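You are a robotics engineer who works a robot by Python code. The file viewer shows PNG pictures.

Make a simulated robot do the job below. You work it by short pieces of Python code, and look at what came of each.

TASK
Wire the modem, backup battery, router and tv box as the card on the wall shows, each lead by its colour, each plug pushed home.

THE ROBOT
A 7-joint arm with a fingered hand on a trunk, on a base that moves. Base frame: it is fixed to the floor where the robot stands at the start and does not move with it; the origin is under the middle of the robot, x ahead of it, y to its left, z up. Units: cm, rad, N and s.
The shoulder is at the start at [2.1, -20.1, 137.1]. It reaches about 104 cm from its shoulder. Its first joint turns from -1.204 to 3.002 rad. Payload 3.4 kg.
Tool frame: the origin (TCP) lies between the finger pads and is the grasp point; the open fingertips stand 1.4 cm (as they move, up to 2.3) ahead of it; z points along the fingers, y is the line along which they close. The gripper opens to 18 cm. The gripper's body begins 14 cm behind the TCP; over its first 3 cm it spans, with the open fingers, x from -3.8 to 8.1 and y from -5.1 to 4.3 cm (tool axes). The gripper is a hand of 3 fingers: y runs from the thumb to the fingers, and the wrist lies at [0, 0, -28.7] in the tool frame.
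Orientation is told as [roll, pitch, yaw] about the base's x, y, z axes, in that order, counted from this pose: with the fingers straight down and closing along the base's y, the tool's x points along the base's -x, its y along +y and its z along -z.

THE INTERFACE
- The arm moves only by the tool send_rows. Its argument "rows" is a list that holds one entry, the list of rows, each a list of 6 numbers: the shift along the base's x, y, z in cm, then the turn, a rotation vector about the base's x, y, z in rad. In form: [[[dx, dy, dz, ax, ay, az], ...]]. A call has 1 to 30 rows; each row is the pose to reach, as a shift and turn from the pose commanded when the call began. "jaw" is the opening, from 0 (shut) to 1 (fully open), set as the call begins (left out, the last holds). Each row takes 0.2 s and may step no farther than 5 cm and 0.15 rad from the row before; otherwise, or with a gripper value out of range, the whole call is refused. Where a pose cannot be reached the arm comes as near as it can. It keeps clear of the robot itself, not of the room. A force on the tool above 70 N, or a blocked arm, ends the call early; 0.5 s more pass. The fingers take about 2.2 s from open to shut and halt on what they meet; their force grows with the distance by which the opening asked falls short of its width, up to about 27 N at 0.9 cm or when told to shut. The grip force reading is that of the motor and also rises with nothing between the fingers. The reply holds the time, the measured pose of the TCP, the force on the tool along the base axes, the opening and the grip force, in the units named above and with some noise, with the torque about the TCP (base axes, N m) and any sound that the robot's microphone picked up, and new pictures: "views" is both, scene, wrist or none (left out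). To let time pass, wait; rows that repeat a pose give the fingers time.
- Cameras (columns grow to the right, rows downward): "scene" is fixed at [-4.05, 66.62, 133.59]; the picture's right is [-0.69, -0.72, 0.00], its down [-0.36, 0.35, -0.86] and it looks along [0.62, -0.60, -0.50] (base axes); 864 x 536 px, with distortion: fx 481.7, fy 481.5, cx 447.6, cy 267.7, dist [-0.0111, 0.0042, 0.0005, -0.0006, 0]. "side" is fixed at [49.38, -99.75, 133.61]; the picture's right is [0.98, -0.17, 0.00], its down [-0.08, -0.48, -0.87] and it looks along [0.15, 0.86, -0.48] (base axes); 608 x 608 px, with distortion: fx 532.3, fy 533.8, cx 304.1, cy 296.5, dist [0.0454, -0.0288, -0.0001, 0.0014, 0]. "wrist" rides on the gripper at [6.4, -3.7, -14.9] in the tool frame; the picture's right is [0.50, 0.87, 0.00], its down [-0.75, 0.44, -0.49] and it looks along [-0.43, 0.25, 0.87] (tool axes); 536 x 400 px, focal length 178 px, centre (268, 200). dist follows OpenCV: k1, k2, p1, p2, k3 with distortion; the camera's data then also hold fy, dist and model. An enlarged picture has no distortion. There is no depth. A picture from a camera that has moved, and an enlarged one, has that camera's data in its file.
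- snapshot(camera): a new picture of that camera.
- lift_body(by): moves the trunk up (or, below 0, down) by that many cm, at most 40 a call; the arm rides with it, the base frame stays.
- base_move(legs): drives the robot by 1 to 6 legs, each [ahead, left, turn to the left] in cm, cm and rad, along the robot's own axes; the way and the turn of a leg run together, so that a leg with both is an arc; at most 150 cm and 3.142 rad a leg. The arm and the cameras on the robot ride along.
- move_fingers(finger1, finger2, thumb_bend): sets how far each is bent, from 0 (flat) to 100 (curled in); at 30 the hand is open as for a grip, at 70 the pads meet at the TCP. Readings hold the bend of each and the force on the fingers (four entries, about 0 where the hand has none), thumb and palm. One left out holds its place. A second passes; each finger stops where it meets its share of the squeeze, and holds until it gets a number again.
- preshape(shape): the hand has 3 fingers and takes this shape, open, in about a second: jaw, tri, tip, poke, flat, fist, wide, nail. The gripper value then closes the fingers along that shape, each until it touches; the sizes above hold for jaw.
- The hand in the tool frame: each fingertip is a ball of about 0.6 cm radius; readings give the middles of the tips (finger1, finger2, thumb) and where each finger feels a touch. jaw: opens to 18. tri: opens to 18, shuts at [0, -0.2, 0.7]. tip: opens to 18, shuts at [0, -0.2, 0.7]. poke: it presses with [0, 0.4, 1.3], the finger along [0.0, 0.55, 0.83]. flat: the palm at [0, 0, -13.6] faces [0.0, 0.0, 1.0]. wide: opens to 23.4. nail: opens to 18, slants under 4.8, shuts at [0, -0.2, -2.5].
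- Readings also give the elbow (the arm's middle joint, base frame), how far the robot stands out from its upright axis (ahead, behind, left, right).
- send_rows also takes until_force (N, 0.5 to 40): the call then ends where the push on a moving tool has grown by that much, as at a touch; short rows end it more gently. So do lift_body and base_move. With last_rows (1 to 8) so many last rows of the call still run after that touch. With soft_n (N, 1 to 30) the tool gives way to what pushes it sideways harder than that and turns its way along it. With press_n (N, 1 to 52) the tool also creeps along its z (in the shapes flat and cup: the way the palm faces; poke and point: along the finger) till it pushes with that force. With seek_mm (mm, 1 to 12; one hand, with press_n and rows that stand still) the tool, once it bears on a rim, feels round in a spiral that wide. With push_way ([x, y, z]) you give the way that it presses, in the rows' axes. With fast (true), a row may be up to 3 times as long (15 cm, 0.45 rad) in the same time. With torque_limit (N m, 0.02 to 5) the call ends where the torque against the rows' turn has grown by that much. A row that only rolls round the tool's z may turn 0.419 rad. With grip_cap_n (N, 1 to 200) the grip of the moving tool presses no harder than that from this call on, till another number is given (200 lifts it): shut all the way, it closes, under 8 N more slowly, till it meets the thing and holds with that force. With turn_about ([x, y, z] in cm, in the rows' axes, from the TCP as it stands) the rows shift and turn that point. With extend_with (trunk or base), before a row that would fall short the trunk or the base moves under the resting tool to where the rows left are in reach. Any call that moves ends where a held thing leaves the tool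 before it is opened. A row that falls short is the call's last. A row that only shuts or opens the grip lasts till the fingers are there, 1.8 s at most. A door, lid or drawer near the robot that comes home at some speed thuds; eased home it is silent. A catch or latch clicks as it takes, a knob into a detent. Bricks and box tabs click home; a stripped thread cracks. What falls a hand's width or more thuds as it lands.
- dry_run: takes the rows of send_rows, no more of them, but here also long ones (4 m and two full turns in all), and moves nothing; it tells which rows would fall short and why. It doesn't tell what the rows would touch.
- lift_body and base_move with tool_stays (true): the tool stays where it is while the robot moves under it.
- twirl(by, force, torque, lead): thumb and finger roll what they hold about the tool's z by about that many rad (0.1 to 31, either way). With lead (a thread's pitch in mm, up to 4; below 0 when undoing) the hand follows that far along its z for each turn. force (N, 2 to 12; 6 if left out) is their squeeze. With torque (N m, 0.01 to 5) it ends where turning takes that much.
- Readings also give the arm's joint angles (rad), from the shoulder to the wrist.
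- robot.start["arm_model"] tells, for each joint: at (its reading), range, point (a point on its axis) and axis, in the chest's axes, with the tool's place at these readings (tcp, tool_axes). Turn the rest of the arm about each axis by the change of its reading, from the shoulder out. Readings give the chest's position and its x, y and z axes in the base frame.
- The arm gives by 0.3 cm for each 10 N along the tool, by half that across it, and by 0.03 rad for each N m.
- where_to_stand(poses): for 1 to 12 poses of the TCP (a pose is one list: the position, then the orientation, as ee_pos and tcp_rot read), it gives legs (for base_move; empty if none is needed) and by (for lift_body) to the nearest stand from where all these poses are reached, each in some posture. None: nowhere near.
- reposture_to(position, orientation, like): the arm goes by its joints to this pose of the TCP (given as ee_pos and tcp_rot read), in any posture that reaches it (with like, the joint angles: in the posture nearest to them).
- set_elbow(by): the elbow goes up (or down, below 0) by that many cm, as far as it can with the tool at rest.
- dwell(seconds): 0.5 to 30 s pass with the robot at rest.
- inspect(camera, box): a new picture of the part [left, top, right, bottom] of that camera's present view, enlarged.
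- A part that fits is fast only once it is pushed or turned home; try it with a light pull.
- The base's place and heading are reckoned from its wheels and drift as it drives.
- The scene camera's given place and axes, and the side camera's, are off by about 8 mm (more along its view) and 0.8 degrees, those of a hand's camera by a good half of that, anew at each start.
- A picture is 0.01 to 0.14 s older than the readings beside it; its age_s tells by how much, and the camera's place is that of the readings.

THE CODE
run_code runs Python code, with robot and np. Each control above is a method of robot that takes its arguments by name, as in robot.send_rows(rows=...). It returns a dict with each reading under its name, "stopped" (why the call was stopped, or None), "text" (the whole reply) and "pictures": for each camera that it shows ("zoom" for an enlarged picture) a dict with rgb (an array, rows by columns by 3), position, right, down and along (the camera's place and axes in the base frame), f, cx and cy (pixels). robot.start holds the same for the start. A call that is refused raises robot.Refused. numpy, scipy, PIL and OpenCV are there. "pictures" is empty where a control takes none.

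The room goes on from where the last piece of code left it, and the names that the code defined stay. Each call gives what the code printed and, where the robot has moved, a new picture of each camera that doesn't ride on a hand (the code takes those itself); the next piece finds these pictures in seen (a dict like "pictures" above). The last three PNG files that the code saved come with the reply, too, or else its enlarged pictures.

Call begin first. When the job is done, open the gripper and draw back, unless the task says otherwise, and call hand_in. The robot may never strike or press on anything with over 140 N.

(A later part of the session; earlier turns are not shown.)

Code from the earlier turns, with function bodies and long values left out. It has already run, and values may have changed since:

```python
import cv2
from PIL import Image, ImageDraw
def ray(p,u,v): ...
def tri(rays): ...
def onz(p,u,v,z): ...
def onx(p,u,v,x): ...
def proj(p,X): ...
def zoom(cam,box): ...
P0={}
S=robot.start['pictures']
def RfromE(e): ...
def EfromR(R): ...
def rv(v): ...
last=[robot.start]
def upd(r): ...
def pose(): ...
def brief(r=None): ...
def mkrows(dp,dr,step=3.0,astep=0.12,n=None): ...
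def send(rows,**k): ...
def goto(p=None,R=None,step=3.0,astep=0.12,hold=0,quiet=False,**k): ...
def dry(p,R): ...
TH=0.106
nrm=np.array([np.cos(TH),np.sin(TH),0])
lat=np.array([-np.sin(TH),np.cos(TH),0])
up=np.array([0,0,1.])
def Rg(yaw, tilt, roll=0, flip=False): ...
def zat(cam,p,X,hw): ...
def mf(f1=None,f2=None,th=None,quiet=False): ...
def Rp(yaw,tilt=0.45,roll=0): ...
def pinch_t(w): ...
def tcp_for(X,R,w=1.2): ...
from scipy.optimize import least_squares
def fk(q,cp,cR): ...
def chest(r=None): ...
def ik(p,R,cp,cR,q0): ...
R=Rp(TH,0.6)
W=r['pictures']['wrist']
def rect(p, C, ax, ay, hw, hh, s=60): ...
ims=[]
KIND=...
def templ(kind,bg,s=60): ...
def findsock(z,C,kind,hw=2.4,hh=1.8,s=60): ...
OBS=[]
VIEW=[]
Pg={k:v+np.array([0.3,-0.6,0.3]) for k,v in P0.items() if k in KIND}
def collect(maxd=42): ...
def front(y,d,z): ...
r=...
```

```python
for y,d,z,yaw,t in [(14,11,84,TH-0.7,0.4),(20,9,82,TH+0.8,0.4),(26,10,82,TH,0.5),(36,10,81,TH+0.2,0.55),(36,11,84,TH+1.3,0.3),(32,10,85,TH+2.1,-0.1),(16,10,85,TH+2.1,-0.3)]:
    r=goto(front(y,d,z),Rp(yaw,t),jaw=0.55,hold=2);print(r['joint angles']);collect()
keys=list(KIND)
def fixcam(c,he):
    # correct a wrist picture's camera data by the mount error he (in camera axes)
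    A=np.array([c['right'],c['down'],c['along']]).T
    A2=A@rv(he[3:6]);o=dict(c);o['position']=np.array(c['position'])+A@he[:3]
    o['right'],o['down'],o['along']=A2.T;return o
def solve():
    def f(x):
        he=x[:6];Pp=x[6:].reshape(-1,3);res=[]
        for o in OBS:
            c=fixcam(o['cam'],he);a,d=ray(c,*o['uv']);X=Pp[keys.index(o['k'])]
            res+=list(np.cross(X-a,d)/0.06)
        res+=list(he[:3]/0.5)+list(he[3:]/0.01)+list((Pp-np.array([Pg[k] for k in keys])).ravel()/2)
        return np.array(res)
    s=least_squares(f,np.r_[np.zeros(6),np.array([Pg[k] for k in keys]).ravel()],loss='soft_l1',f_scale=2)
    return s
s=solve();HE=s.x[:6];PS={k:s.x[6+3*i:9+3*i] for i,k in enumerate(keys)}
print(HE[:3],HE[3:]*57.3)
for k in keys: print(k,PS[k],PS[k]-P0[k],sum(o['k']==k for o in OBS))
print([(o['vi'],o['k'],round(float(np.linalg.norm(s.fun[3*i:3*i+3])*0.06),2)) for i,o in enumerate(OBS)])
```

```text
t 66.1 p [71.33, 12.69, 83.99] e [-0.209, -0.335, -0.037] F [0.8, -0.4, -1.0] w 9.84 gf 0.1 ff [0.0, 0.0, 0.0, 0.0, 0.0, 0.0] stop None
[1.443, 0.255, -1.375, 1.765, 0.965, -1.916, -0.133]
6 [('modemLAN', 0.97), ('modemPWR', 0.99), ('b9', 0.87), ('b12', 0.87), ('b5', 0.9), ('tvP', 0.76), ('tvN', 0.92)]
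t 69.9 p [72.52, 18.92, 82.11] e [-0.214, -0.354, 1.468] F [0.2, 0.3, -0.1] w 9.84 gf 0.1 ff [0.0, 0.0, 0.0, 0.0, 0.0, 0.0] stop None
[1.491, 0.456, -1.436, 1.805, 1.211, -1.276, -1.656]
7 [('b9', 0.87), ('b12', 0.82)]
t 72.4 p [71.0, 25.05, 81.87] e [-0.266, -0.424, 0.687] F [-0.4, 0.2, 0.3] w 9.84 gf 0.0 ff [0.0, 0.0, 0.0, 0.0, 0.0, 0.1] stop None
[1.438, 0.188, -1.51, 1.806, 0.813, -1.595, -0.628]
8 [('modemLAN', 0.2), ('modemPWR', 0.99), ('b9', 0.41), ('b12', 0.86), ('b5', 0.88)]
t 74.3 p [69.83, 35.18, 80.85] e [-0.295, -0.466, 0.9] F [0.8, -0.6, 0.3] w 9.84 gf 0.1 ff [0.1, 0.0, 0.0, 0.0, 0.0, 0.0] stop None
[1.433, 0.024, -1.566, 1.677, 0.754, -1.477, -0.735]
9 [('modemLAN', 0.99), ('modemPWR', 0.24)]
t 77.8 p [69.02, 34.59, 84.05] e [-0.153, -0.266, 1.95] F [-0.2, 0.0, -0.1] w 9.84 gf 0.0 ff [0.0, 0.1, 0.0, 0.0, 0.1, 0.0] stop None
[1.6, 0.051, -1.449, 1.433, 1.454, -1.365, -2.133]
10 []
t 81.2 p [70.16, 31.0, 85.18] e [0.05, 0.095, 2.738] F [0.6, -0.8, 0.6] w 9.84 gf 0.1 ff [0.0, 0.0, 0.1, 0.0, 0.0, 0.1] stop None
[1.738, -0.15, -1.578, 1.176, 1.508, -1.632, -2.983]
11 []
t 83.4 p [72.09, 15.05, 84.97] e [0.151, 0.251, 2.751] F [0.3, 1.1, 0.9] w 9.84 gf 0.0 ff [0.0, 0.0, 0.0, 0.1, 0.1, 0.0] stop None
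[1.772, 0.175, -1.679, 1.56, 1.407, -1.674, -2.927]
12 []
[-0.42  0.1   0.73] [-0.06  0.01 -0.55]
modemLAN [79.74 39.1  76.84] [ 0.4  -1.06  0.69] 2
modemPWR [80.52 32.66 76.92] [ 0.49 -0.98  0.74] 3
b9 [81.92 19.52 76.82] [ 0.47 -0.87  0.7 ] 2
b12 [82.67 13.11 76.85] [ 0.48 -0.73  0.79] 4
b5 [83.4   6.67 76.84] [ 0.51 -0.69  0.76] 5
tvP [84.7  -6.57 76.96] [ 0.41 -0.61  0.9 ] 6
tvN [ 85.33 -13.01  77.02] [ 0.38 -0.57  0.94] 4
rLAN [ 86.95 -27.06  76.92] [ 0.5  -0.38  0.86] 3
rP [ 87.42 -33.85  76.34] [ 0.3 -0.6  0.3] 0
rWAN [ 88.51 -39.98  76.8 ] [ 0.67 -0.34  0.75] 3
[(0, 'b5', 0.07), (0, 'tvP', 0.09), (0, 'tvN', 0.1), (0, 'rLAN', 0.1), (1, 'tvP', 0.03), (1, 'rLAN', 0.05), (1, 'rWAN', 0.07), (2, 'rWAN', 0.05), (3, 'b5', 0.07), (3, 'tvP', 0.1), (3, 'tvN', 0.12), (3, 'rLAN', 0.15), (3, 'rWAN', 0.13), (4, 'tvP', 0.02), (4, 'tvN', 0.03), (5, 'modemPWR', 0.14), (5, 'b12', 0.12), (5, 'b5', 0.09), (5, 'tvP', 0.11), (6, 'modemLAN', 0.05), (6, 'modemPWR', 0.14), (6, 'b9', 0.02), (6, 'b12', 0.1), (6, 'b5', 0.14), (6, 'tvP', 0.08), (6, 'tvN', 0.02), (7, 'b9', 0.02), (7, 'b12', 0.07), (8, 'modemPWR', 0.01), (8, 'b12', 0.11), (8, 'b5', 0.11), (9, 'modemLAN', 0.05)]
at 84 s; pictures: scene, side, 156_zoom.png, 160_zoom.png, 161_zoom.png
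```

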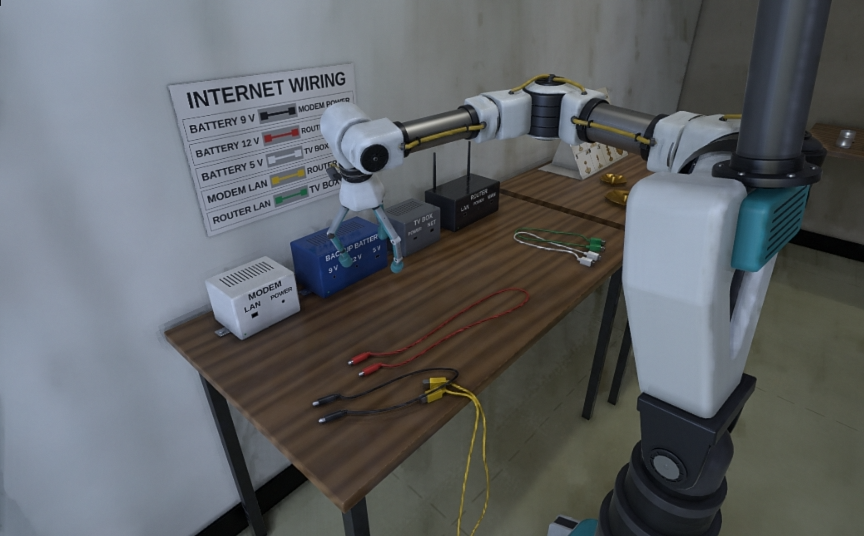

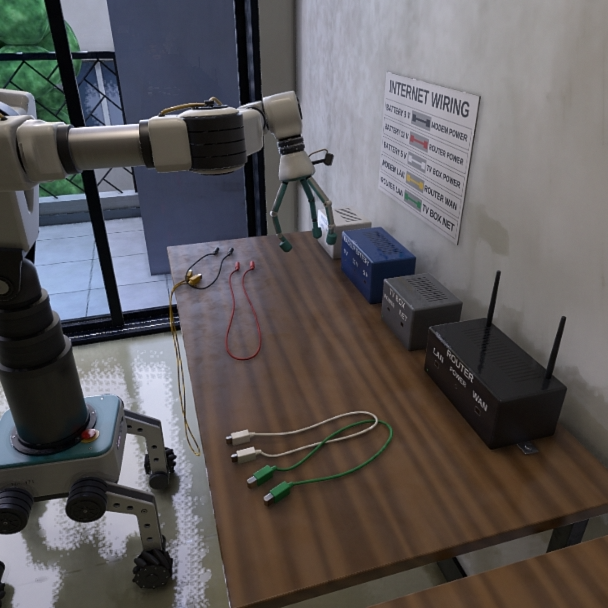

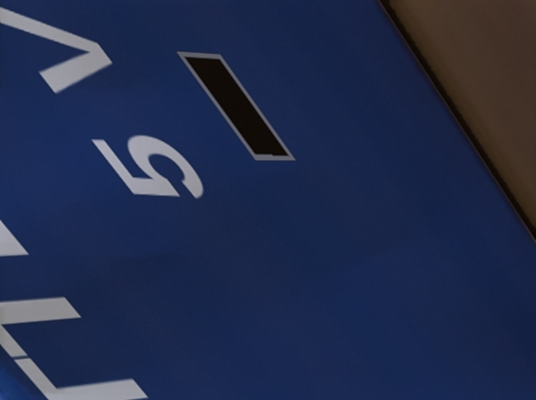

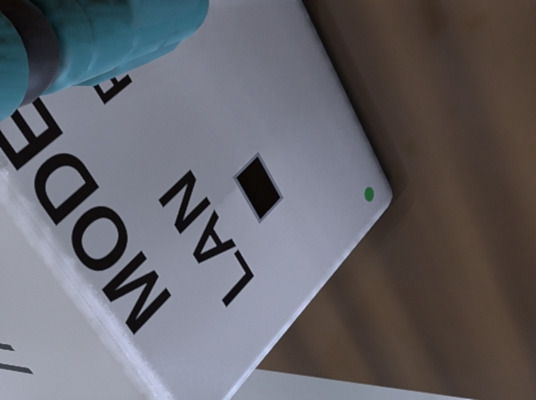

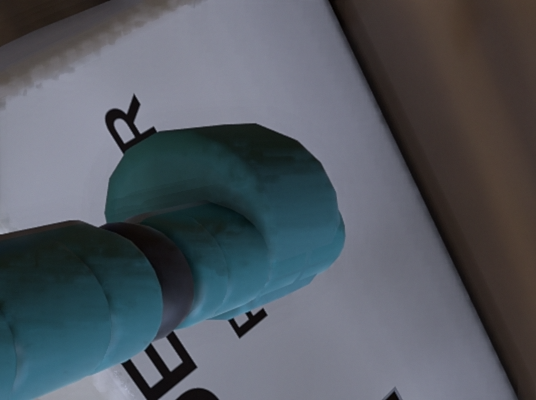

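```python
def wsnap():
    upd(robot.dwell(seconds=0.5))
    return robot.snapshot(camera='wrist')['pictures']['wrist']
def wz(W,X,hw=45):
    return zat('wrist',fixcam(W,HE),X,hw)
ex=np.array([1.,0,0]);ey=np.array([0,1.,0])
def grid(im,C,hw,hh,s,lab=('y','x')):
    im=np.ascontiguousarray(im).copy()
    for y in range(int(np.ceil(C[1]-hw)),int(C[1]+hw)+1):
        u=int(round((C[1]+hw-y)*s));cv2.line(im,(u,0),(u,8),(0,255,255),1);cv2.putText(im,str(y),(u-8,20),0,0.38,(0,255,255),1)
        for x in range(int(np.ceil(C[0]-hh)),int(C[0]+hh)+1):
            v=int(round((C[0]+hh-x)*s));cv2.circle(im,(u,v),1,(0,255,255),-1)
    for x in range(int(np.ceil(C[0]-hh)),int(C[0]+hh)+1):
        v=int(round((C[0]+hh-x)*s));cv2.putText(im,str(x),(2,v+4),0,0.38,(0,255,255),1)
    return im
def top(z,C,hw=5,hh=5,s=45,gain=1.5):
    im=rect(fixcam(z,HE),C,-ey,ex,hw,hh,s)
    im=np.clip(im.astype(float)*gain,0,255).astype(np.uint8)
    return grid(im,C,hw,hh,s)
TV=[]
Cb=np.array([51.5,39.5,72.6])
for yaw,t in [(2.0,0.0),(1.0,0.2),(0.0,0.0)]:
    r=goto([Cb[0],Cb[1]-1,79],Rp(yaw,t),jaw=0.8,hold=2);print(r['joint angles'])
    W=wsnap();TV.append(wz(W,Cb,62))
Image.fromarray(np.hstack([top(z,Cb) for z in TV])).save('r.png')
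```

```text
t 87.1 p [51.59, 38.34, 78.92] e [0.001, 0.003, 2.517] F [-1.2, 0.5, 0.4] w 14.45 gf 0.2 ff [0.0, 0.0, 0.0, 0.0, 0.1, 0.1] stop None
[1.604, -0.161, -1.6, 1.628, 1.459, -1.567, -2.299]
t 89.9 p [51.43, 38.37, 78.88] e [-0.096, -0.173, 1.538] F [-0.7, -0.1, 0.0] w 14.45 gf 0.0 ff [0.0, 0.0, 0.1, 0.1, 0.0, 0.1] stop None
[1.506, -0.035, -1.576, 1.852, 1.218, -1.503, -1.22]
t 93.5 p [51.53, 38.65, 79.08] e [-0.004, -0.005, 0.521] F [-0.4, -0.5, 0.0] w 14.45 gf 0.2 ff [0.1, 0.0, 0.1, 0.0, 0.1, 0.1] stop None
[1.466, -0.175, -1.482, 1.621, 1.323, -1.714, -0.33]
at 94 s; pictures: scene, side, r.png
```

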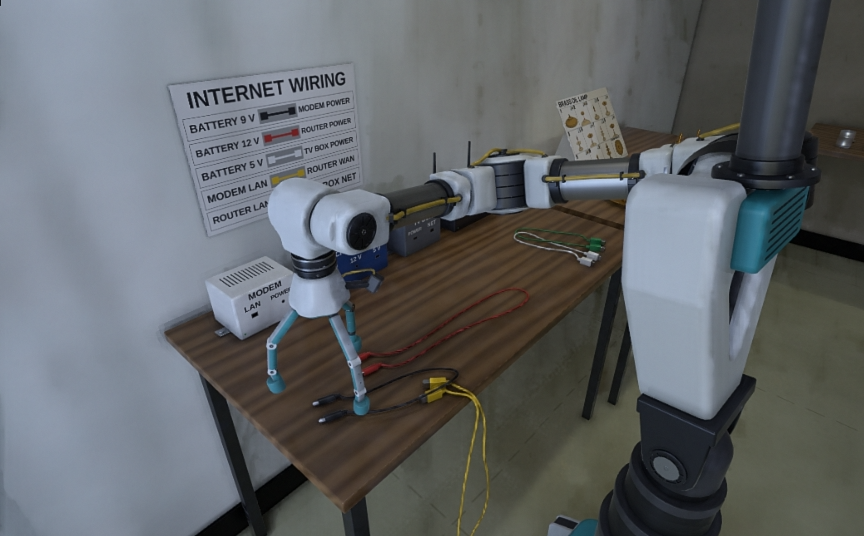

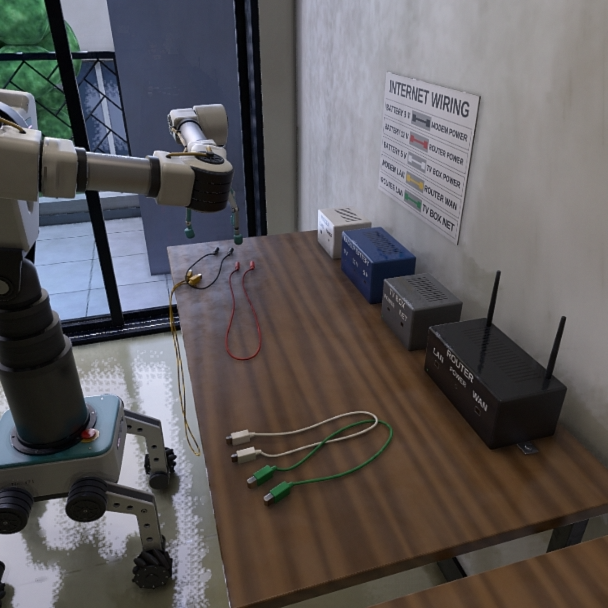

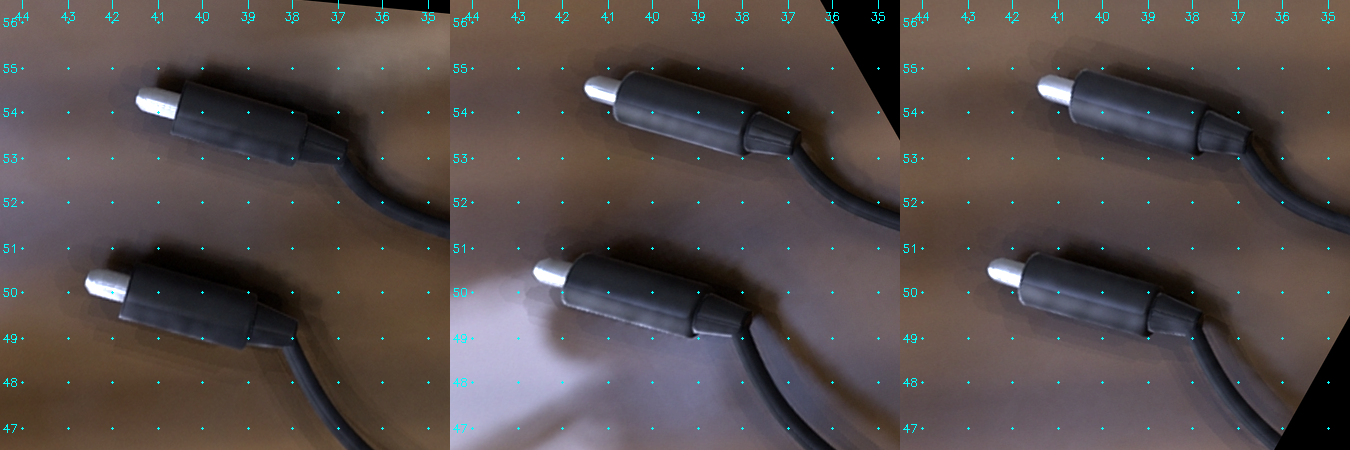

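```python
def rect2w(C,u,v,hw=5,hh=5,s=45): return np.array([C[0]+hh-v/s,C[1]+hw-u/s,C[2]])
pts={'t1':[(136,99),(135,87),(138,86)],'e1':[(346,153),(350,144),(351,143)],'t2':[(85,282),(84,270),(88,268)],'e2':[(296,334),(301,325),(302,324)]}
OB2=[]
for k,l in pts.items():
    for z,(u,v) in zip(TV,l):
        OB2.append(dict(k=k,cam={a:b for a,b in z.items() if a!='rgb'},uv=proj(fixcam(z,HE),rect2w(Cb,u,v))))
    print(k,tri([ray(fixcam(o['cam'],HE),*o['uv']) for o in OB2 if o['k']==k]))
goto([62,40,82],Rp(1.3,0.45),jaw=0.3)
mf(100,60,60,quiet=True);mf(100,None,None,quiet=True);mf(100,None,None)
def tips(r=None):
    r=r or last[0];p=np.array(r['ee_pos']);R=RfromE(r['tcp_rot']);return np.array([p+R@np.array(t) for t in r['fingertips']])
R=Rp(1.3,0.45)
goto(tcp_for([62,40,74.5],R,3.3),R);print(tips())
r=goto(pose()[0]-[0,0,3.0],None,step=0.2,until_force=3);print(r['text']);print(tips())
z=zat('scene',S['scene'],tips()[1:].mean(0),72)
goto(pose()[0]+[0,0,5.0],None)
```

```text
t1 (array([54.47, 41.33, 72.97]), [0.13, 0.09, 0.05])
e1 (array([53.24, 36.72, 72.77]), [0.14, 0.08, 0.07])
t2 (array([50.49, 42.43, 72.98]), [0.13, 0.07, 0.07])
e2 (array([49.25, 37.82, 72.73]), [0.15, 0.07, 0.08])
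t 97.0 p [62.1, 39.74, 81.95] e [-0.24, -0.383, 1.869] F [-0.1, -0.3, 0.2] w 5.37 gf 0.1 ff [0.0, 0.0, 0.0, 0.0, 0.0, 0.0] stop None
[100.0, 60.0, 60.0] [[-3.74, -2.27, -6.93], [-2.49, 1.45, 0.66], [-0.1, -2.89, 0.7]] [0.0, 0.1, 0.1, 0.0, 0.0, 0.1] 7.1 0.0 None
t 102.0 p [61.41, 38.77, 74.59] e [-0.236, -0.385, 1.869] F [-0.6, 0.6, 0.0] w 7.1 gf 0.0 ff [0.0, 0.1, 0.0, 0.1, 0.0, 0.1] stop None
[[61.75 39.65 82.73]
 [59.42 40.96 74.62]
 [64.22 39.73 74.62]]
t 104.9 p [61.39, 38.62, 72.8] e [-0.236, -0.387, 1.869] F [0.0, -1.2, 2.1] w 7.11 gf 1.1 ff [0.0, 2.6, 0.1, 0.1, 0.0, 0.0] stop stopped in row 12: the force on the tool changed by as much as was asked; the commanded pose now lies on the row's line, as far along as the tool got
time_s: 104.9
ee_pos: [61.39, 38.62, 72.8]
tcp_rot: [-0.236, -0.387, 1.869]
force: [0.0, -1.2, 2.1]
wrist_torque: [0.06, 0.07, 0.01]
gripper_width: 7.11
gripper_force: 1.1
shape: fingers
bend: [100.0, 60.0, 60.0]
finger forces: [0.0, 2.6, 0.1, 0.1, 0.0, 0.0]
fingertips: [[-3.74, -2.27, -6.93], [-2.53, 1.36, 0.79], [-0.03, -2.86, 0.73]]
touch: [-, [-2.45, 1.75, 1.46], -]
joint angles: [1.386, 0.113, -1.604, 1.684, 1.105, -1.11, -1.784]
elbow: [48.48, -8.8, 100.2]
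joints allow a turn about the tool's z of: [5.411, -1.396]
trunk travel left (down, up): [-23.5, 30.7]
robot x, y, heading: [5.73, 12.54, -0.001]
stands out: [62.4, 28.2, 30.0, 27.9]
chest position: [10.59, 12.38, 112.91]
chest axes: [[0.9894, -0.0022, -0.1455], [0.0025, 1.0, 0.0019], [0.1455, -0.0023, 0.9894]]
stopped in row 12: the force on the tool changed by as much as was asked; the commanded pose now lies on the row's line, as far along as the tool got
[[61.74 39.48 80.94]
 [59.49 40.92 72.75]
 [64.2  39.53 72.77]]
t 106.1 p [61.43, 38.76, 77.81] e [-0.236, -0.385, 1.869] F [-0.7, -0.4, -0.3] w 7.11 gf 0.0 ff [0.0, 0.0, 0.0, 0.0, 0.0, 0.1] stop None
at 106 s; pictures: scene, side, 191_zoom.png
```

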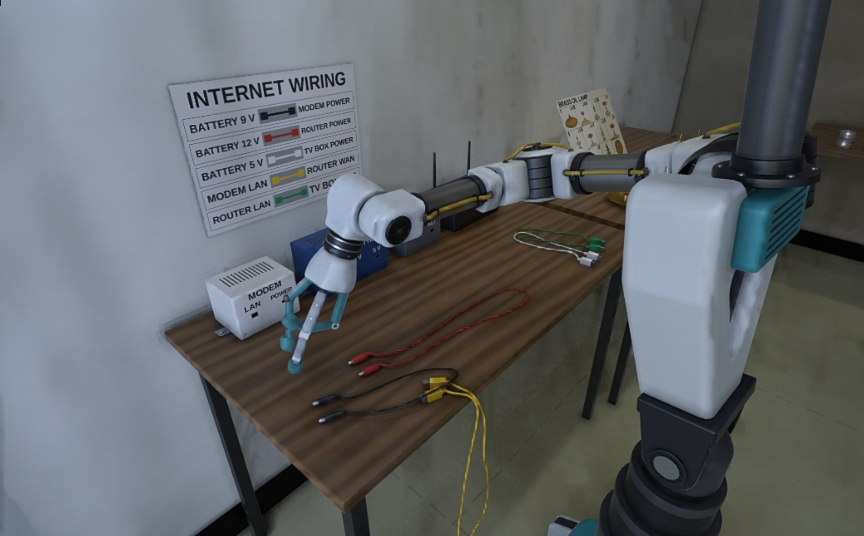

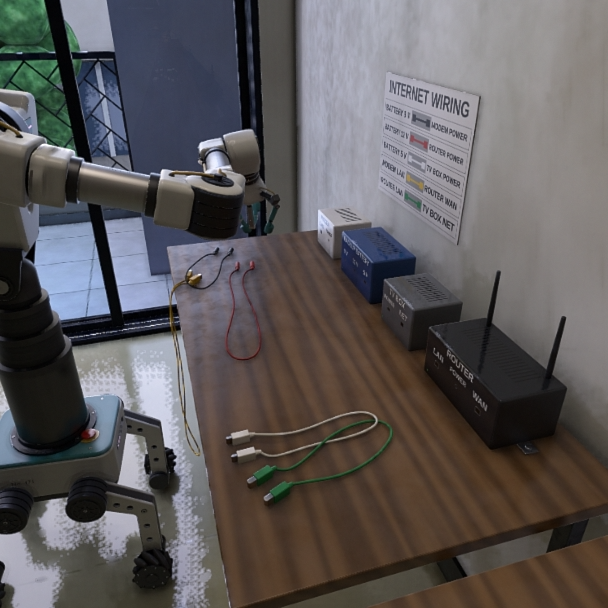

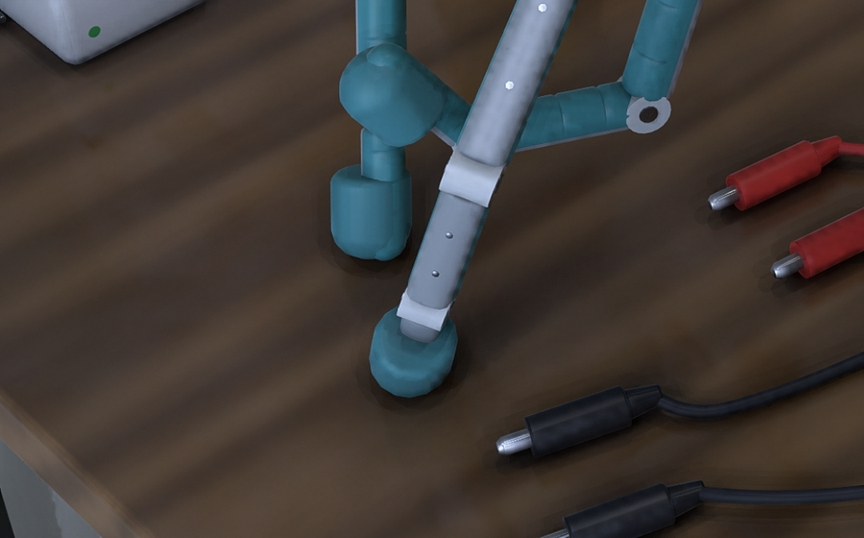

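```python
TZ=72.0
BOX={'modemLAN':(0,0),'modemPWR':(0,1),'b9':(1,0),'b12':(1,1),'b5':(1,2),'tvP':(2,0),'tvN':(2,1),'rLAN':(3,0),'rP':(3,1),'rWAN':(3,2)}
k2=['t1','e1','t2','e2']
def socks(x):
    th,d,zs=x[6:9];n=np.array([np.cos(th),np.sin(th),0]);l=np.array([-np.sin(th),np.cos(th),0])
    return {k:n*d+l*(x[9+b]-x[13]*i)+up*zs for k,(b,i) in BOX.items()}
def f(x):
    he=x[:6];Sx=socks(x);Q=x[14:].reshape(-1,3);res=[]
    for o in OBS:
        a,d=ray(fixcam(o['cam'],he),*o['uv']);res+=list(np.cross(Sx[o['k']]-a,d)/0.07)
    for o in OB2:
        a,d=ray(fixcam(o['cam'],he),*o['uv']);res+=list(np.cross(Q[k2.index(o['k'])]-a,d)/0.07)
    res+=list(he[:3]/0.5)+list(he[3:]/0.01)+list((Q[:,2]-72.62)/0.1)
    return np.array(res)
x0=np.r_[HE,TH,PS['b5']@nrm,76.9,[PS[k]@lat for k in ['modemLAN','b9','tvP','rLAN']],6.5,54.47,41.33,72.6,53.24,36.72,72.6,50.49,42.43,72.6,49.25,37.82,72.6]
s=least_squares(f,x0,loss='soft_l1',f_scale=2);HE=s.x[:6];PS=socks(s.x);Q=s.x[14:].reshape(-1,3)
TH=s.x[6];nrm=np.array([np.cos(TH),np.sin(TH),0]);lat=np.array([-np.sin(TH),np.cos(TH),0])
print(HE[:3],HE[3:]*57.3,round(TH,4),s.x[7:14],Q,np.sqrt(np.mean(s.fun**2))*0.07)
for k in keys: print(k,PS[k])
def fine(p,R,n=2,**k):
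    r=goto(p,R,hold=2,quiet=True,**k)
    for i in range(n):
        p0,Rc=pose()
        if np.linalg.norm(p0-p)<0.04 or r['stopped']: break
        r=goto(p,R,hold=2,quiet=True)
    brief();return r
def hover(tip,tail,back,w=1.2,tilt=0.45,h=2.0,zc=72.78):
    a=np.array(tip)-np.array(tail);a[2]=0;a/=np.linalg.norm(a);yaw=np.arctan2(a[1],a[0])
    G=np.array(tip)-a*back;G[2]=zc;R=Rp(yaw,tilt)
    return G,R,yaw
G,R,yaw=hover(Q[0],Q[1],2.85)
mf(None,65,65)
goto(tcp_for(G+[0,0,5],R),R);fine(tcp_for(G+[0,0,1.6],R),R);print(G,tips())
W=wsnap();z1=wz(W,G,45);z2=zat('scene',S['scene'],G,72)
```

```text
[-0.39  0.03  0.92] [ 0.09  0.2  -0.51] 0.1087 [ 83.54  76.65  30.26  10.58 -15.66 -36.29   6.49] [[54.42 41.33 72.64]
 [53.19 36.68 72.6 ]
 [50.42 42.44 72.65]
 [49.21 37.77 72.59]] 0.053527360427808264
modemLAN [79.76 39.14 76.65]
modemPWR [80.47 32.69 76.65]
b9 [81.9  19.57 76.65]
b12 [82.6  13.13 76.65]
b5 [83.3   6.68 76.65]
tvP [84.74 -6.51 76.65]
tvN [ 85.45 -12.95  76.65]
rLAN [ 86.98 -27.02  76.65]
rP [ 87.68 -33.47  76.65]
rWAN [ 88.39 -39.91  76.65]
[100.0, 65.0, 65.0] [[-3.74, -2.27, -6.93], [-1.42, 0.87, 0.79], [-0.04, -1.68, 0.7]] [0.1, 0.0, 0.0, 0.1, 0.0, 0.1] 7.13 0.2 None
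t 108.2 p [53.55, 37.52, 78.27] e [-0.238, -0.387, 1.879] F [0.2, -0.2, 0.8] w 7.13 gf 0.1 ff [0.1, 0.0, 0.0, 0.1, 0.1, 0.1] stop None
t 110.5 p [53.59, 37.52, 74.73] e [-0.239, -0.382, 1.881] F [0.6, -0.7, 0.4] w 7.13 gf 0.0 ff [0.0, 0.1, 0.0, 0.0, 0.0, 0.1] stop None
[53.69 38.58 72.78] [[53.9  38.42 82.87]
 [52.45 38.92 74.36]
 [55.26 38.2  74.48]]
at 111 s; pictures: scene, side, 201_zoom.png, 202_zoom.png
```

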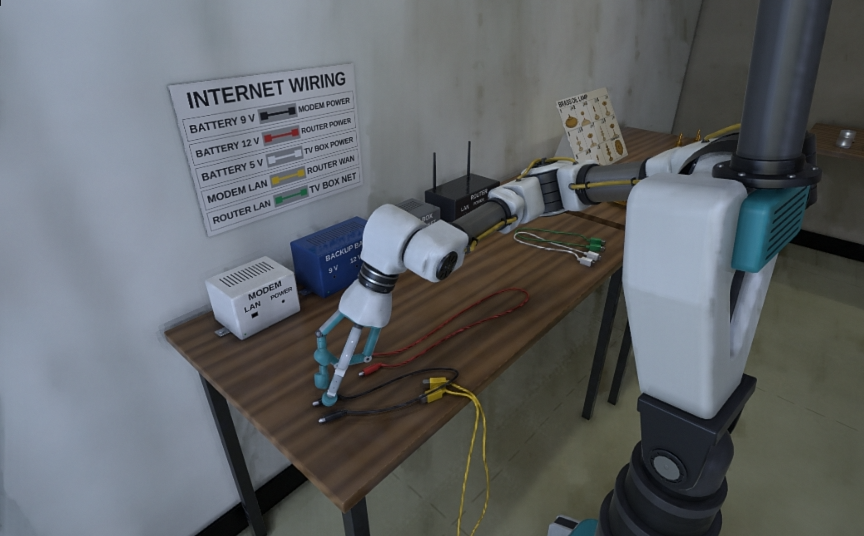

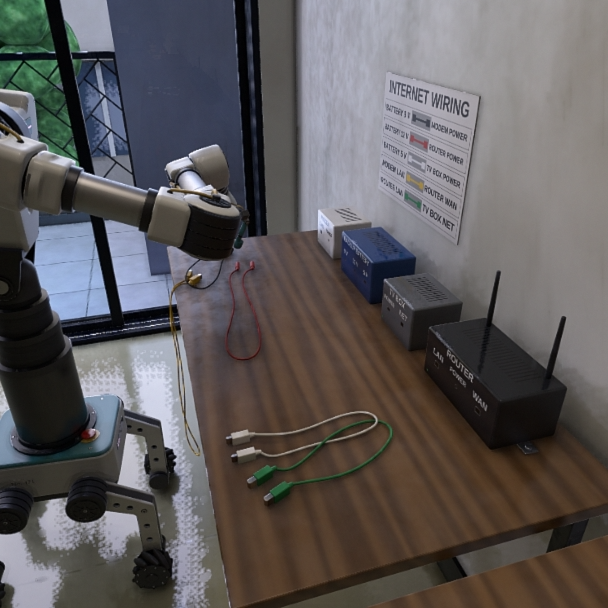

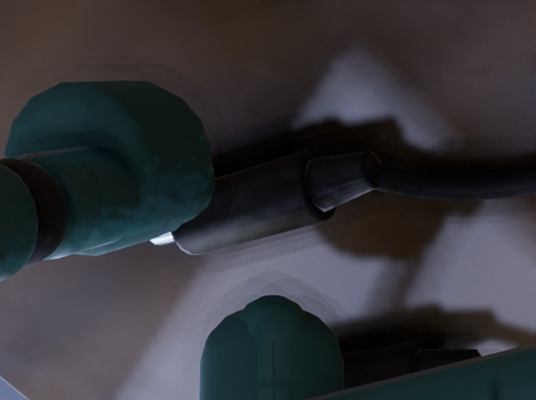

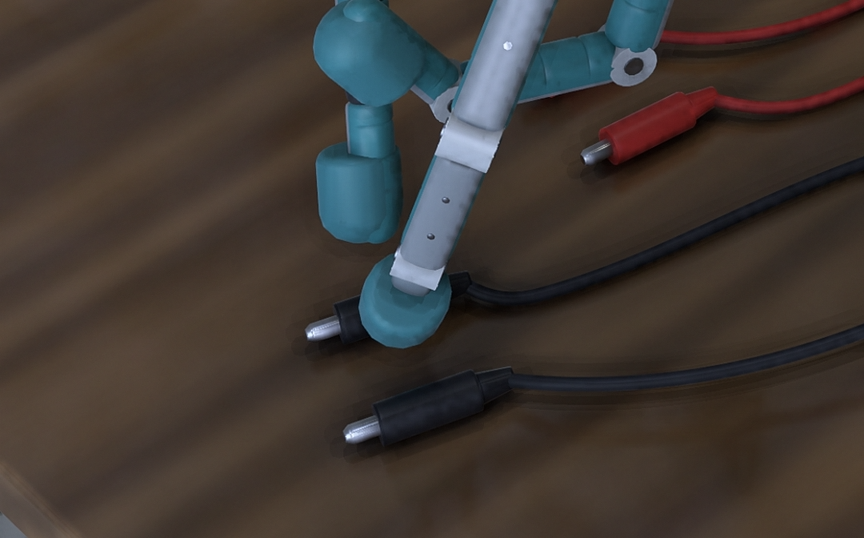

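```python
def overlay(z,pts,rad=None,gain=1.6):
    c=fixcam(z,HE) if z.get('wr',True) else z
    im=np.clip(z['rgb'].astype(float)*gain,0,255).astype(np.uint8).copy()
    for i,X in enumerate(pts):
        u,v=proj(c,X);d=(np.array(X)-c['position'])@c['along']
        cv2.drawMarker(im,(int(round(u)),int(round(v))),(255,0,0),cv2.MARKER_CROSS,8,1)
        if rad and rad[i]: cv2.circle(im,(int(round(u)),int(round(v))),int(c['f']*rad[i]/d),(255,255,0),1)
    return im
a=overlay(z1,list(tips()[1:])+[Q[0],Q[1]],[.6,.6,0,0])
r=goto(tcp_for(G+[0,0,-0.3],R),R,step=0.2,until_force=2.5);print(tips())
r=goto(pose()[0]+[0,0,0.05],None,hold=2)
W=wsnap();z1=wz(W,G,45);b=overlay(z1,list(tips()[1:])+[Q[0],Q[1]],[.6,.6,0,0])
r=mf(None,72,72);print(r['text'])
W=wsnap();z1=wz(W,G,45);c=overlay(z1,list(tips()[1:])+[Q[0],Q[1]],[.6,.6,0,0])
z2=zat('scene',S['scene'],G,72)
Image.fromarray(np.vstack([np.hstack([a,b]),np.hstack([c,cv2.resize(z2['rgb'][69:469,164:700],(536,400))])])).save('r.png')
```

```text
t 113.7 p [53.28, 37.68, 73.05] e [-0.239, -0.384, 1.883] F [0.8, -0.8, 1.7] w 7.13 gf 1.7 ff [0.0, 2.3, 0.0, 0.1, 0.0, 0.0] stop stopped in row 10: the force on the tool changed by as much as was asked; the commanded pose now lies on the row's line, as far along as the tool got
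[[53.59 38.56 81.19]
 [52.12 39.26 72.8 ]
 [54.95 38.37 72.8 ]]
t 115.0 p [53.32, 37.66, 73.03] e [-0.239, -0.384, 1.883] F [0.6, 0.2, -0.6] w 7.13 gf 0.3 ff [0.1, 0.1, 0.0, 0.1, 0.0, 0.1] stop None
[100.0, 66.0, 72.0] [[-3.74, -2.27, -6.93], [-1.04, 1.3, 0.8], [0.0, -0.24, 0.47]] [0.0, 20.3, 0.0, 0.0, 15.2, 0.0] 7.17 18.1 None
time_s: 116.6
ee_pos: [53.51, 37.76, 73.35]
tcp_rot: [-0.243, -0.388, 1.884]
force: [2.0, -0.5, 6.6]
mean force: [0.99, 0.44, 3.39]
wrist_torque: [0.04, 0.08, -0.02]
gripper_width: 7.17
gripper_force: 18.1
shape: fingers
bend: [100.0, 66.0, 72.0]
finger forces: [0.0, 20.3, 0.0, 0.0, 15.2, 0.0]
fingertips: [[-3.74, -2.27, -6.93], [-1.04, 1.3, 0.8], [0.0, -0.24, 0.47]]
touch: [-, [-0.79, 1.22, 0.96], [-0.11, 0.14, 0.59]]
joint angles: [1.353, 0.168, -1.644, 1.937, 0.969, -1.18, -1.583]
elbow: [47.84, -10.68, 99.05]
trunk travel left (down, up): [-23.5, 30.7]
robot x, y, heading: [5.74, 12.55, -0.001]
stands out: [53.1, 28.2, 28.0, 29.9]
chest position: [10.57, 12.37, 112.91]
chest axes: [[0.9894, -0.0023, -0.1452], [0.0026, 1.0, 0.002], [0.1452, -0.0023, 0.9894]]
at 117 s; pictures: scene, side, r.png
```

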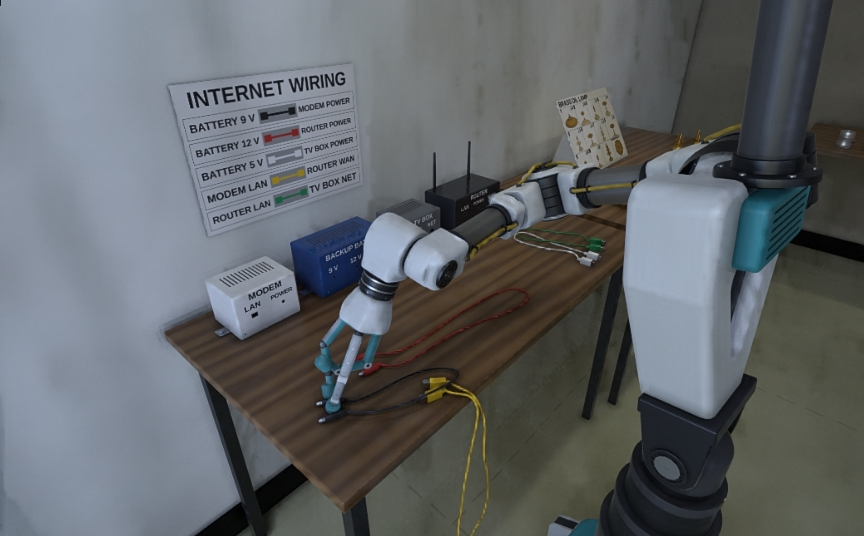

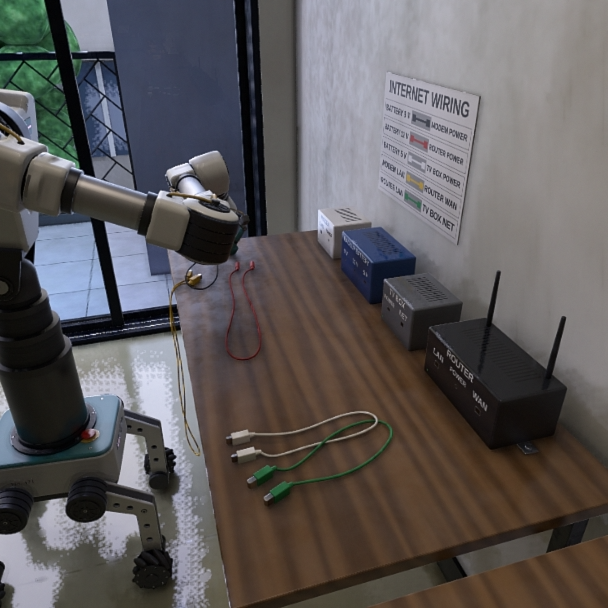

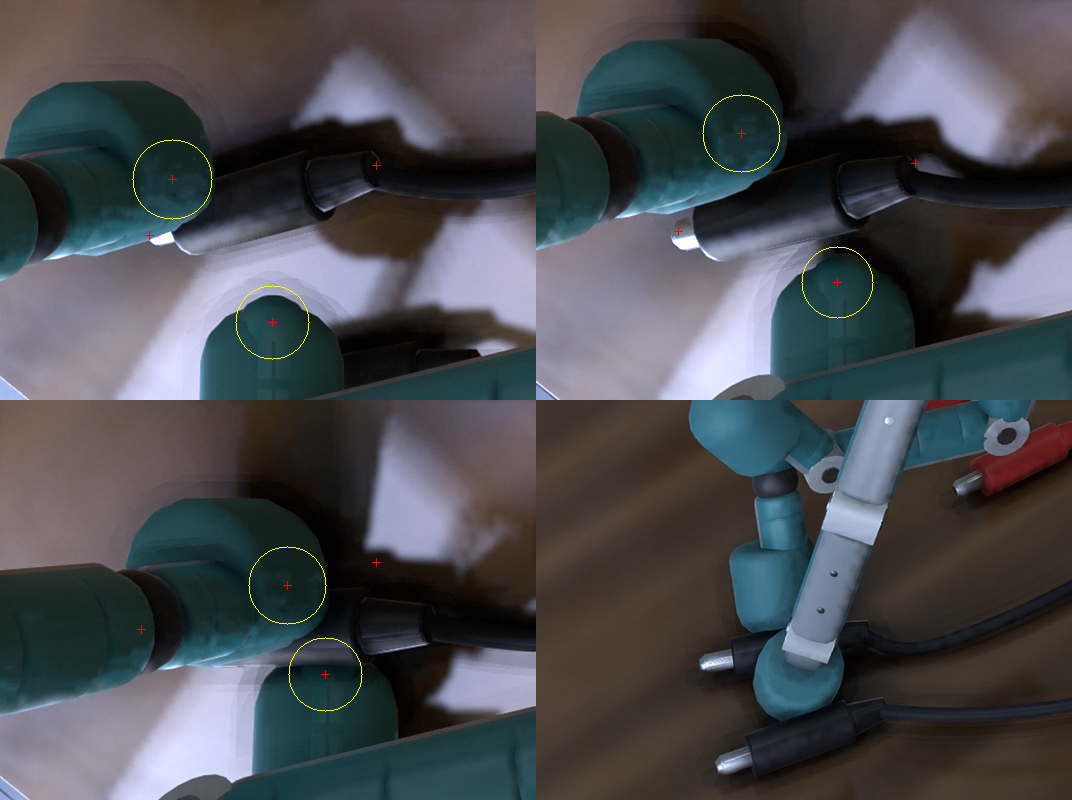

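```python
mf(None,65,65)
goto(pose()[0]+[0,0,4],None,step=1.5)
mf(None,55,55)
Cb=np.array([51.5,39.5,72.6])
goto([52,37,78],Rp(1.3,0.0),hold=2)
W=wsnap();z=wz(W,Cb,62)
Image.fromarray(top(z,Cb,s=70)).save('r.png')
```

```text
[100.0, 66.0, 65.0] [[-3.74, -2.27, -6.93], [-1.0, 1.29, 0.91], [-0.04, -1.71, 0.74]] [0.0, 8.2, 0.0, 0.0, 0.0, 0.0] 7.04 4.2 None
t 119.7 p [53.35, 37.71, 76.92] e [-0.241, -0.383, 1.882] F [1.2, 0.2, 0.3] w 7.04 gf 0.0 ff [0.0, 0.1, 0.0, 0.0, 0.0, 0.1] stop None
[100.0, 55.0, 55.0] [[-3.74, -2.27, -6.93], [-3.51, 1.96, 0.72], [-0.06, -3.99, 0.79]] [0.1, 0.1, 0.0, 0.0, 0.0, 0.0] 7.36 0.0 None
t 122.0 p [51.91, 37.17, 78.03] e [0.011, -0.006, 1.823] F [0.3, -0.1, 0.9] w 7.36 gf 0.1 ff [0.0, 0.1, 0.0, 0.0, 0.1, 0.1] stop None
at 123 s; pictures: scene, side, r.png
```

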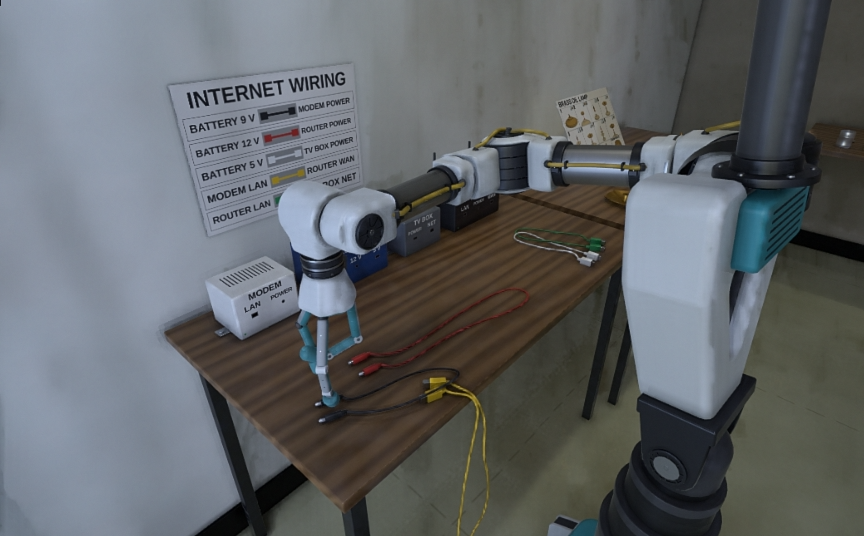

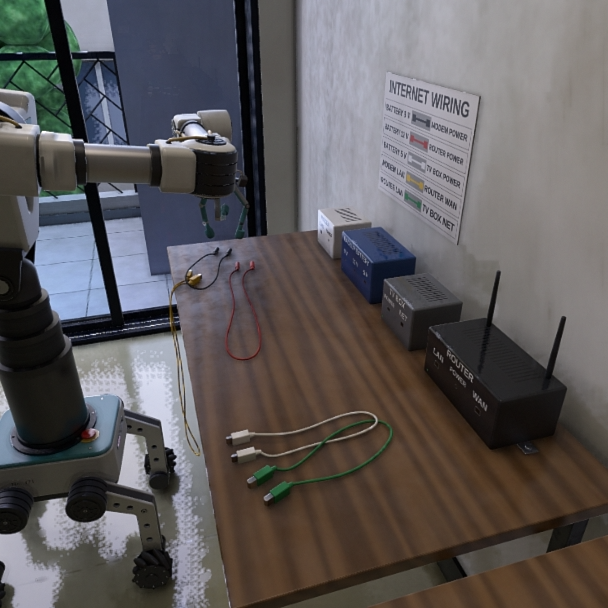

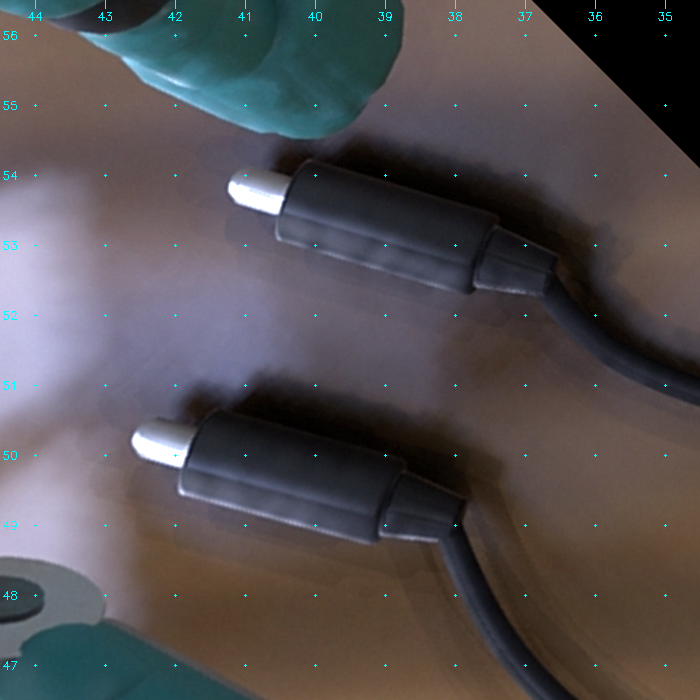

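```python
tip=np.array([53.9,41.15,72.6]);tail=np.array([52.6,36.5,72.6])
G,R,yaw=hover(tip,tail,2.85,tilt=0.25,zc=72.7)
mf(None,64.5,64.5)
goto(tcp_for(G+[0,0,4],R),R);fine(tcp_for(G+[0,0,1.3],R),R)
def down(d=2.0,F=2.5):
    r=send(mkrows([0,0,-d],[0,0,0],step=0.2),until_force=F);brief(r);return r
down(1.7);print(tips())
send(mkrows([0,0,0.08],[0,0,0])*3);brief()
W=wsnap();z1=wz(W,G,45);a=overlay(z1,list(tips()[1:])+[tip,tail],[.6,.6,0,0]);print(G,tips())
for b in [66,67,68,69]:
    r=mf(None,b,b);print(r['force'],r['ee_pos'],r.get('touch'))
W=wsnap();z1=wz(W,G,45);c=overlay(z1,list(tips()[1:])+[tip,tail],[.6,.6,0,0])
z2=zat('scene',S['scene'],G,72)
Image.fromarray(np.hstack([a,c,cv2.resize(z2['rgb'][69:469,164:700],(536,400))])).save('r.png')
```

```text
[100.0, 64.0, 64.0] [[-3.74, -2.27, -6.93], [-1.74, 1.02, 0.69], [0.07, -1.93, 0.85]] [0.0, 0.0, 0.1, 0.1, 0.0, 0.1] 7.12 0.1 None
t 124.6 p [52.84, 37.52, 77.34] e [-0.128, -0.209, 1.837] F [-0.1, 0.5, 0.0] w 7.12 gf 0.0 ff [0.1, 0.0, 0.0, 0.1, 0.0, 0.0] stop None
t 127.0 p [52.84, 37.48, 74.66] e [-0.127, -0.216, 1.839] F [-0.2, 0.0, -0.1] w 7.12 gf 0.0 ff [0.0, 0.0, 0.1, 0.0, 0.0, 0.0] stop None
t 129.6 p [52.93, 37.46, 73.21] e [-0.125, -0.216, 1.839] F [-0.5, -0.1, -0.2] w 7.05 gf 0.0 ff [0.1, 0.0, 0.1, 0.0, 0.0, 0.0] stop stopped in row 9: the force on the tool changed by as much as was asked; the commanded pose now lies on the row's line, as far along as the tool got
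[[53.71 39.87 81.  ]
 [51.72 38.98 72.8 ]
 [54.8  38.06 72.68]]
t 130.3 p [52.95, 37.47, 73.23] e [-0.127, -0.216, 1.839] F [-0.1, 0.4, 0.5] w 7.13 gf 0.1 ff [0.1, 0.0, 0.0, 0.0, 0.0, 0.0] stop None
[53.13 38.41 72.7 ] [[53.71 39.89 81.05]
 [51.58 39.04 72.79]
 [54.91 38.2  72.74]]
[100.0, 66.0, 66.0] [[-3.74, -2.27, -6.93], [-1.41, 0.75, 0.68], [0.02, -1.55, 0.68]] [0.0, 0.1, 0.1, 0.0, 0.1, 0.1] 7.13 0.3 None
[-0.6, 0.4, 0.4] [52.96, 37.47, 73.26] None
[100.0, 67.0, 67.0] [[-3.74, -2.27, -6.93], [-1.22, 0.75, 0.61], [-0.03, -1.06, 0.63]] [0.1, 0.6, 0.0, 0.0, 0.6, 0.0] 7.05 0.5 None
[-0.8, 0.1, 0.0] [52.96, 37.44, 73.22] [None, [-0.93, 0.32, 0.78], [-0.31, -0.67, 0.71]]
[100.0, 66.0, 66.0] [[-3.74, -2.27, -6.93], [-1.77, -0.33, 0.99], [-0.03, -1.23, 0.44]] [0.0, 3.8, 0.0, 0.0, 3.4, 0.0] 6.96 3.4 None
[-0.8, -0.4, 1.9] [52.97, 37.42, 73.43] [None, [-1.37, -0.56, 1.0], [-0.38, -1.09, 1.0]]
[100.0, 63.0, 67.0] [[-3.74, -2.27, -6.93], [-2.36, -0.08, 1.11], [-0.07, -0.91, 0.43]] [0.0, 0.1, 0.0, 0.1, 0.2, 0.1] 6.96 0.1 None
[-0.2, -0.4, -0.5] [52.93, 37.41, 73.26] None
at 137 s; pictures: scene, side, r.png
```

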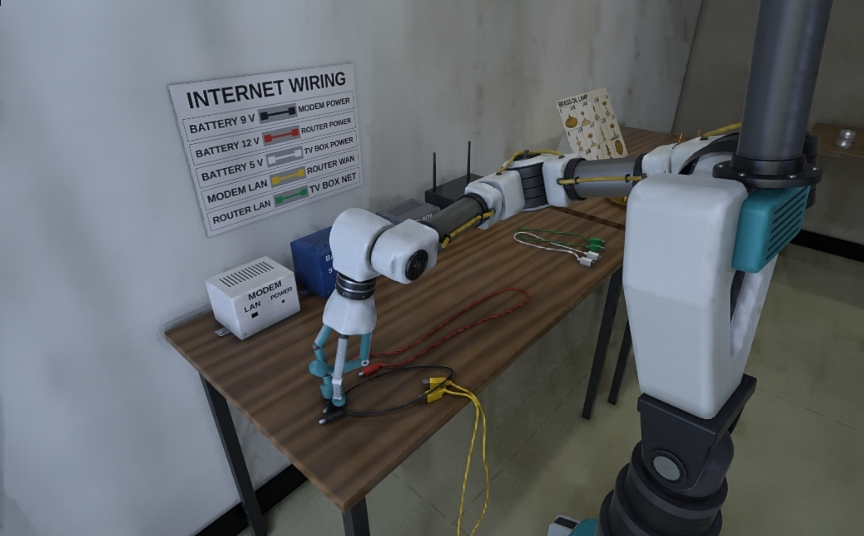

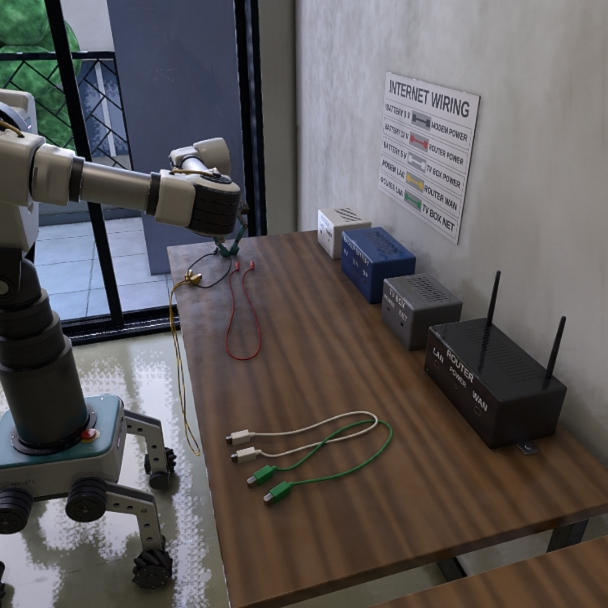

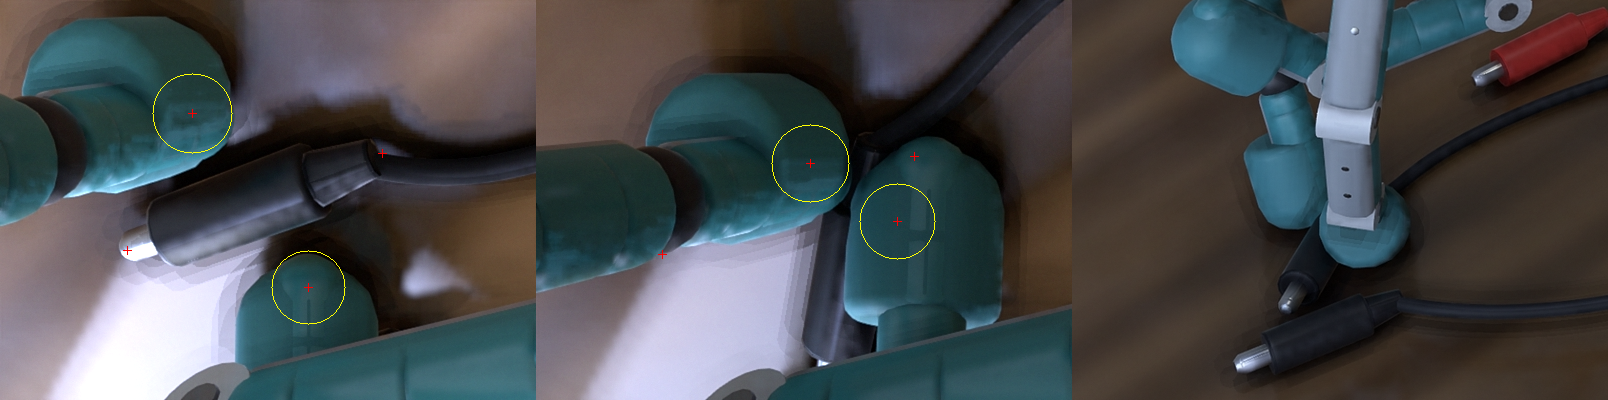

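```python
print(last[0]['fingertips'],last[0]['finger forces'],last[0]['bend'])
for i in range(4):
    r=upd(robot.dwell(seconds=0.5));print(r['bend'],r['fingertips'],r['finger forces'],r.get('touch'),r['force'])
W=wsnap();z1=wz(W,G,70);c=overlay(z1,list(tips()[1:]),[.6,.6])
z2=zat('scene',S['scene'],G,72)
Image.fromarray(np.hstack([c,cv2.resize(z2['rgb'][69:469,164:700],(536,400))])).save('r.png')
```

```text
[[-3.74, -2.27, -6.93], [0.02, 1.0, 0.51], [0.12, -0.62, 0.63]] [0.1, 1.3, 0.0, 0.0, 1.4, 0.0] [100.0, 71.0, 69.0]
[100.0, 70.0, 69.0] [[-3.74, -2.27, -6.93], [-0.5, 0.44, 0.76], [0.03, -0.5, 0.49]] [0.1, 1.7, 0.0, 0.0, 0.0, 0.0] [None, [-0.26, 0.37, 1.1], None] [0.0, -0.3, 1.3]
[100.0, 69.0, 69.0] [[-3.74, -2.27, -6.93], [-0.8, 0.37, 0.78], [0.03, -0.5, 0.49]] [0.0, 3.3, 0.0, 0.1, 0.1, 0.1] [None, [-0.46, 0.71, 1.46], None] [-0.7, -0.8, 3.9]
[100.0, 68.0, 69.0] [[-3.74, -2.27, -6.93], [-0.92, 0.43, 0.82], [0.03, -0.5, 0.49]] [0.0, 1.5, 0.1, 0.0, 0.0, 0.0] [None, [-0.7, 0.75, 1.52], None] [1.1, 0.0, 1.8]
[100.0, 69.0, 69.0] [[-3.74, -2.27, -6.93], [-0.49, 0.64, 0.56], [0.03, -0.5, 0.49]] [0.1, 2.8, 0.0, 0.0, 0.0, 0.0] [None, [-0.31, 0.97, 1.26], None] [-1.8, -0.4, 2.4]
at 141 s; pictures: scene, side, r.png
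```

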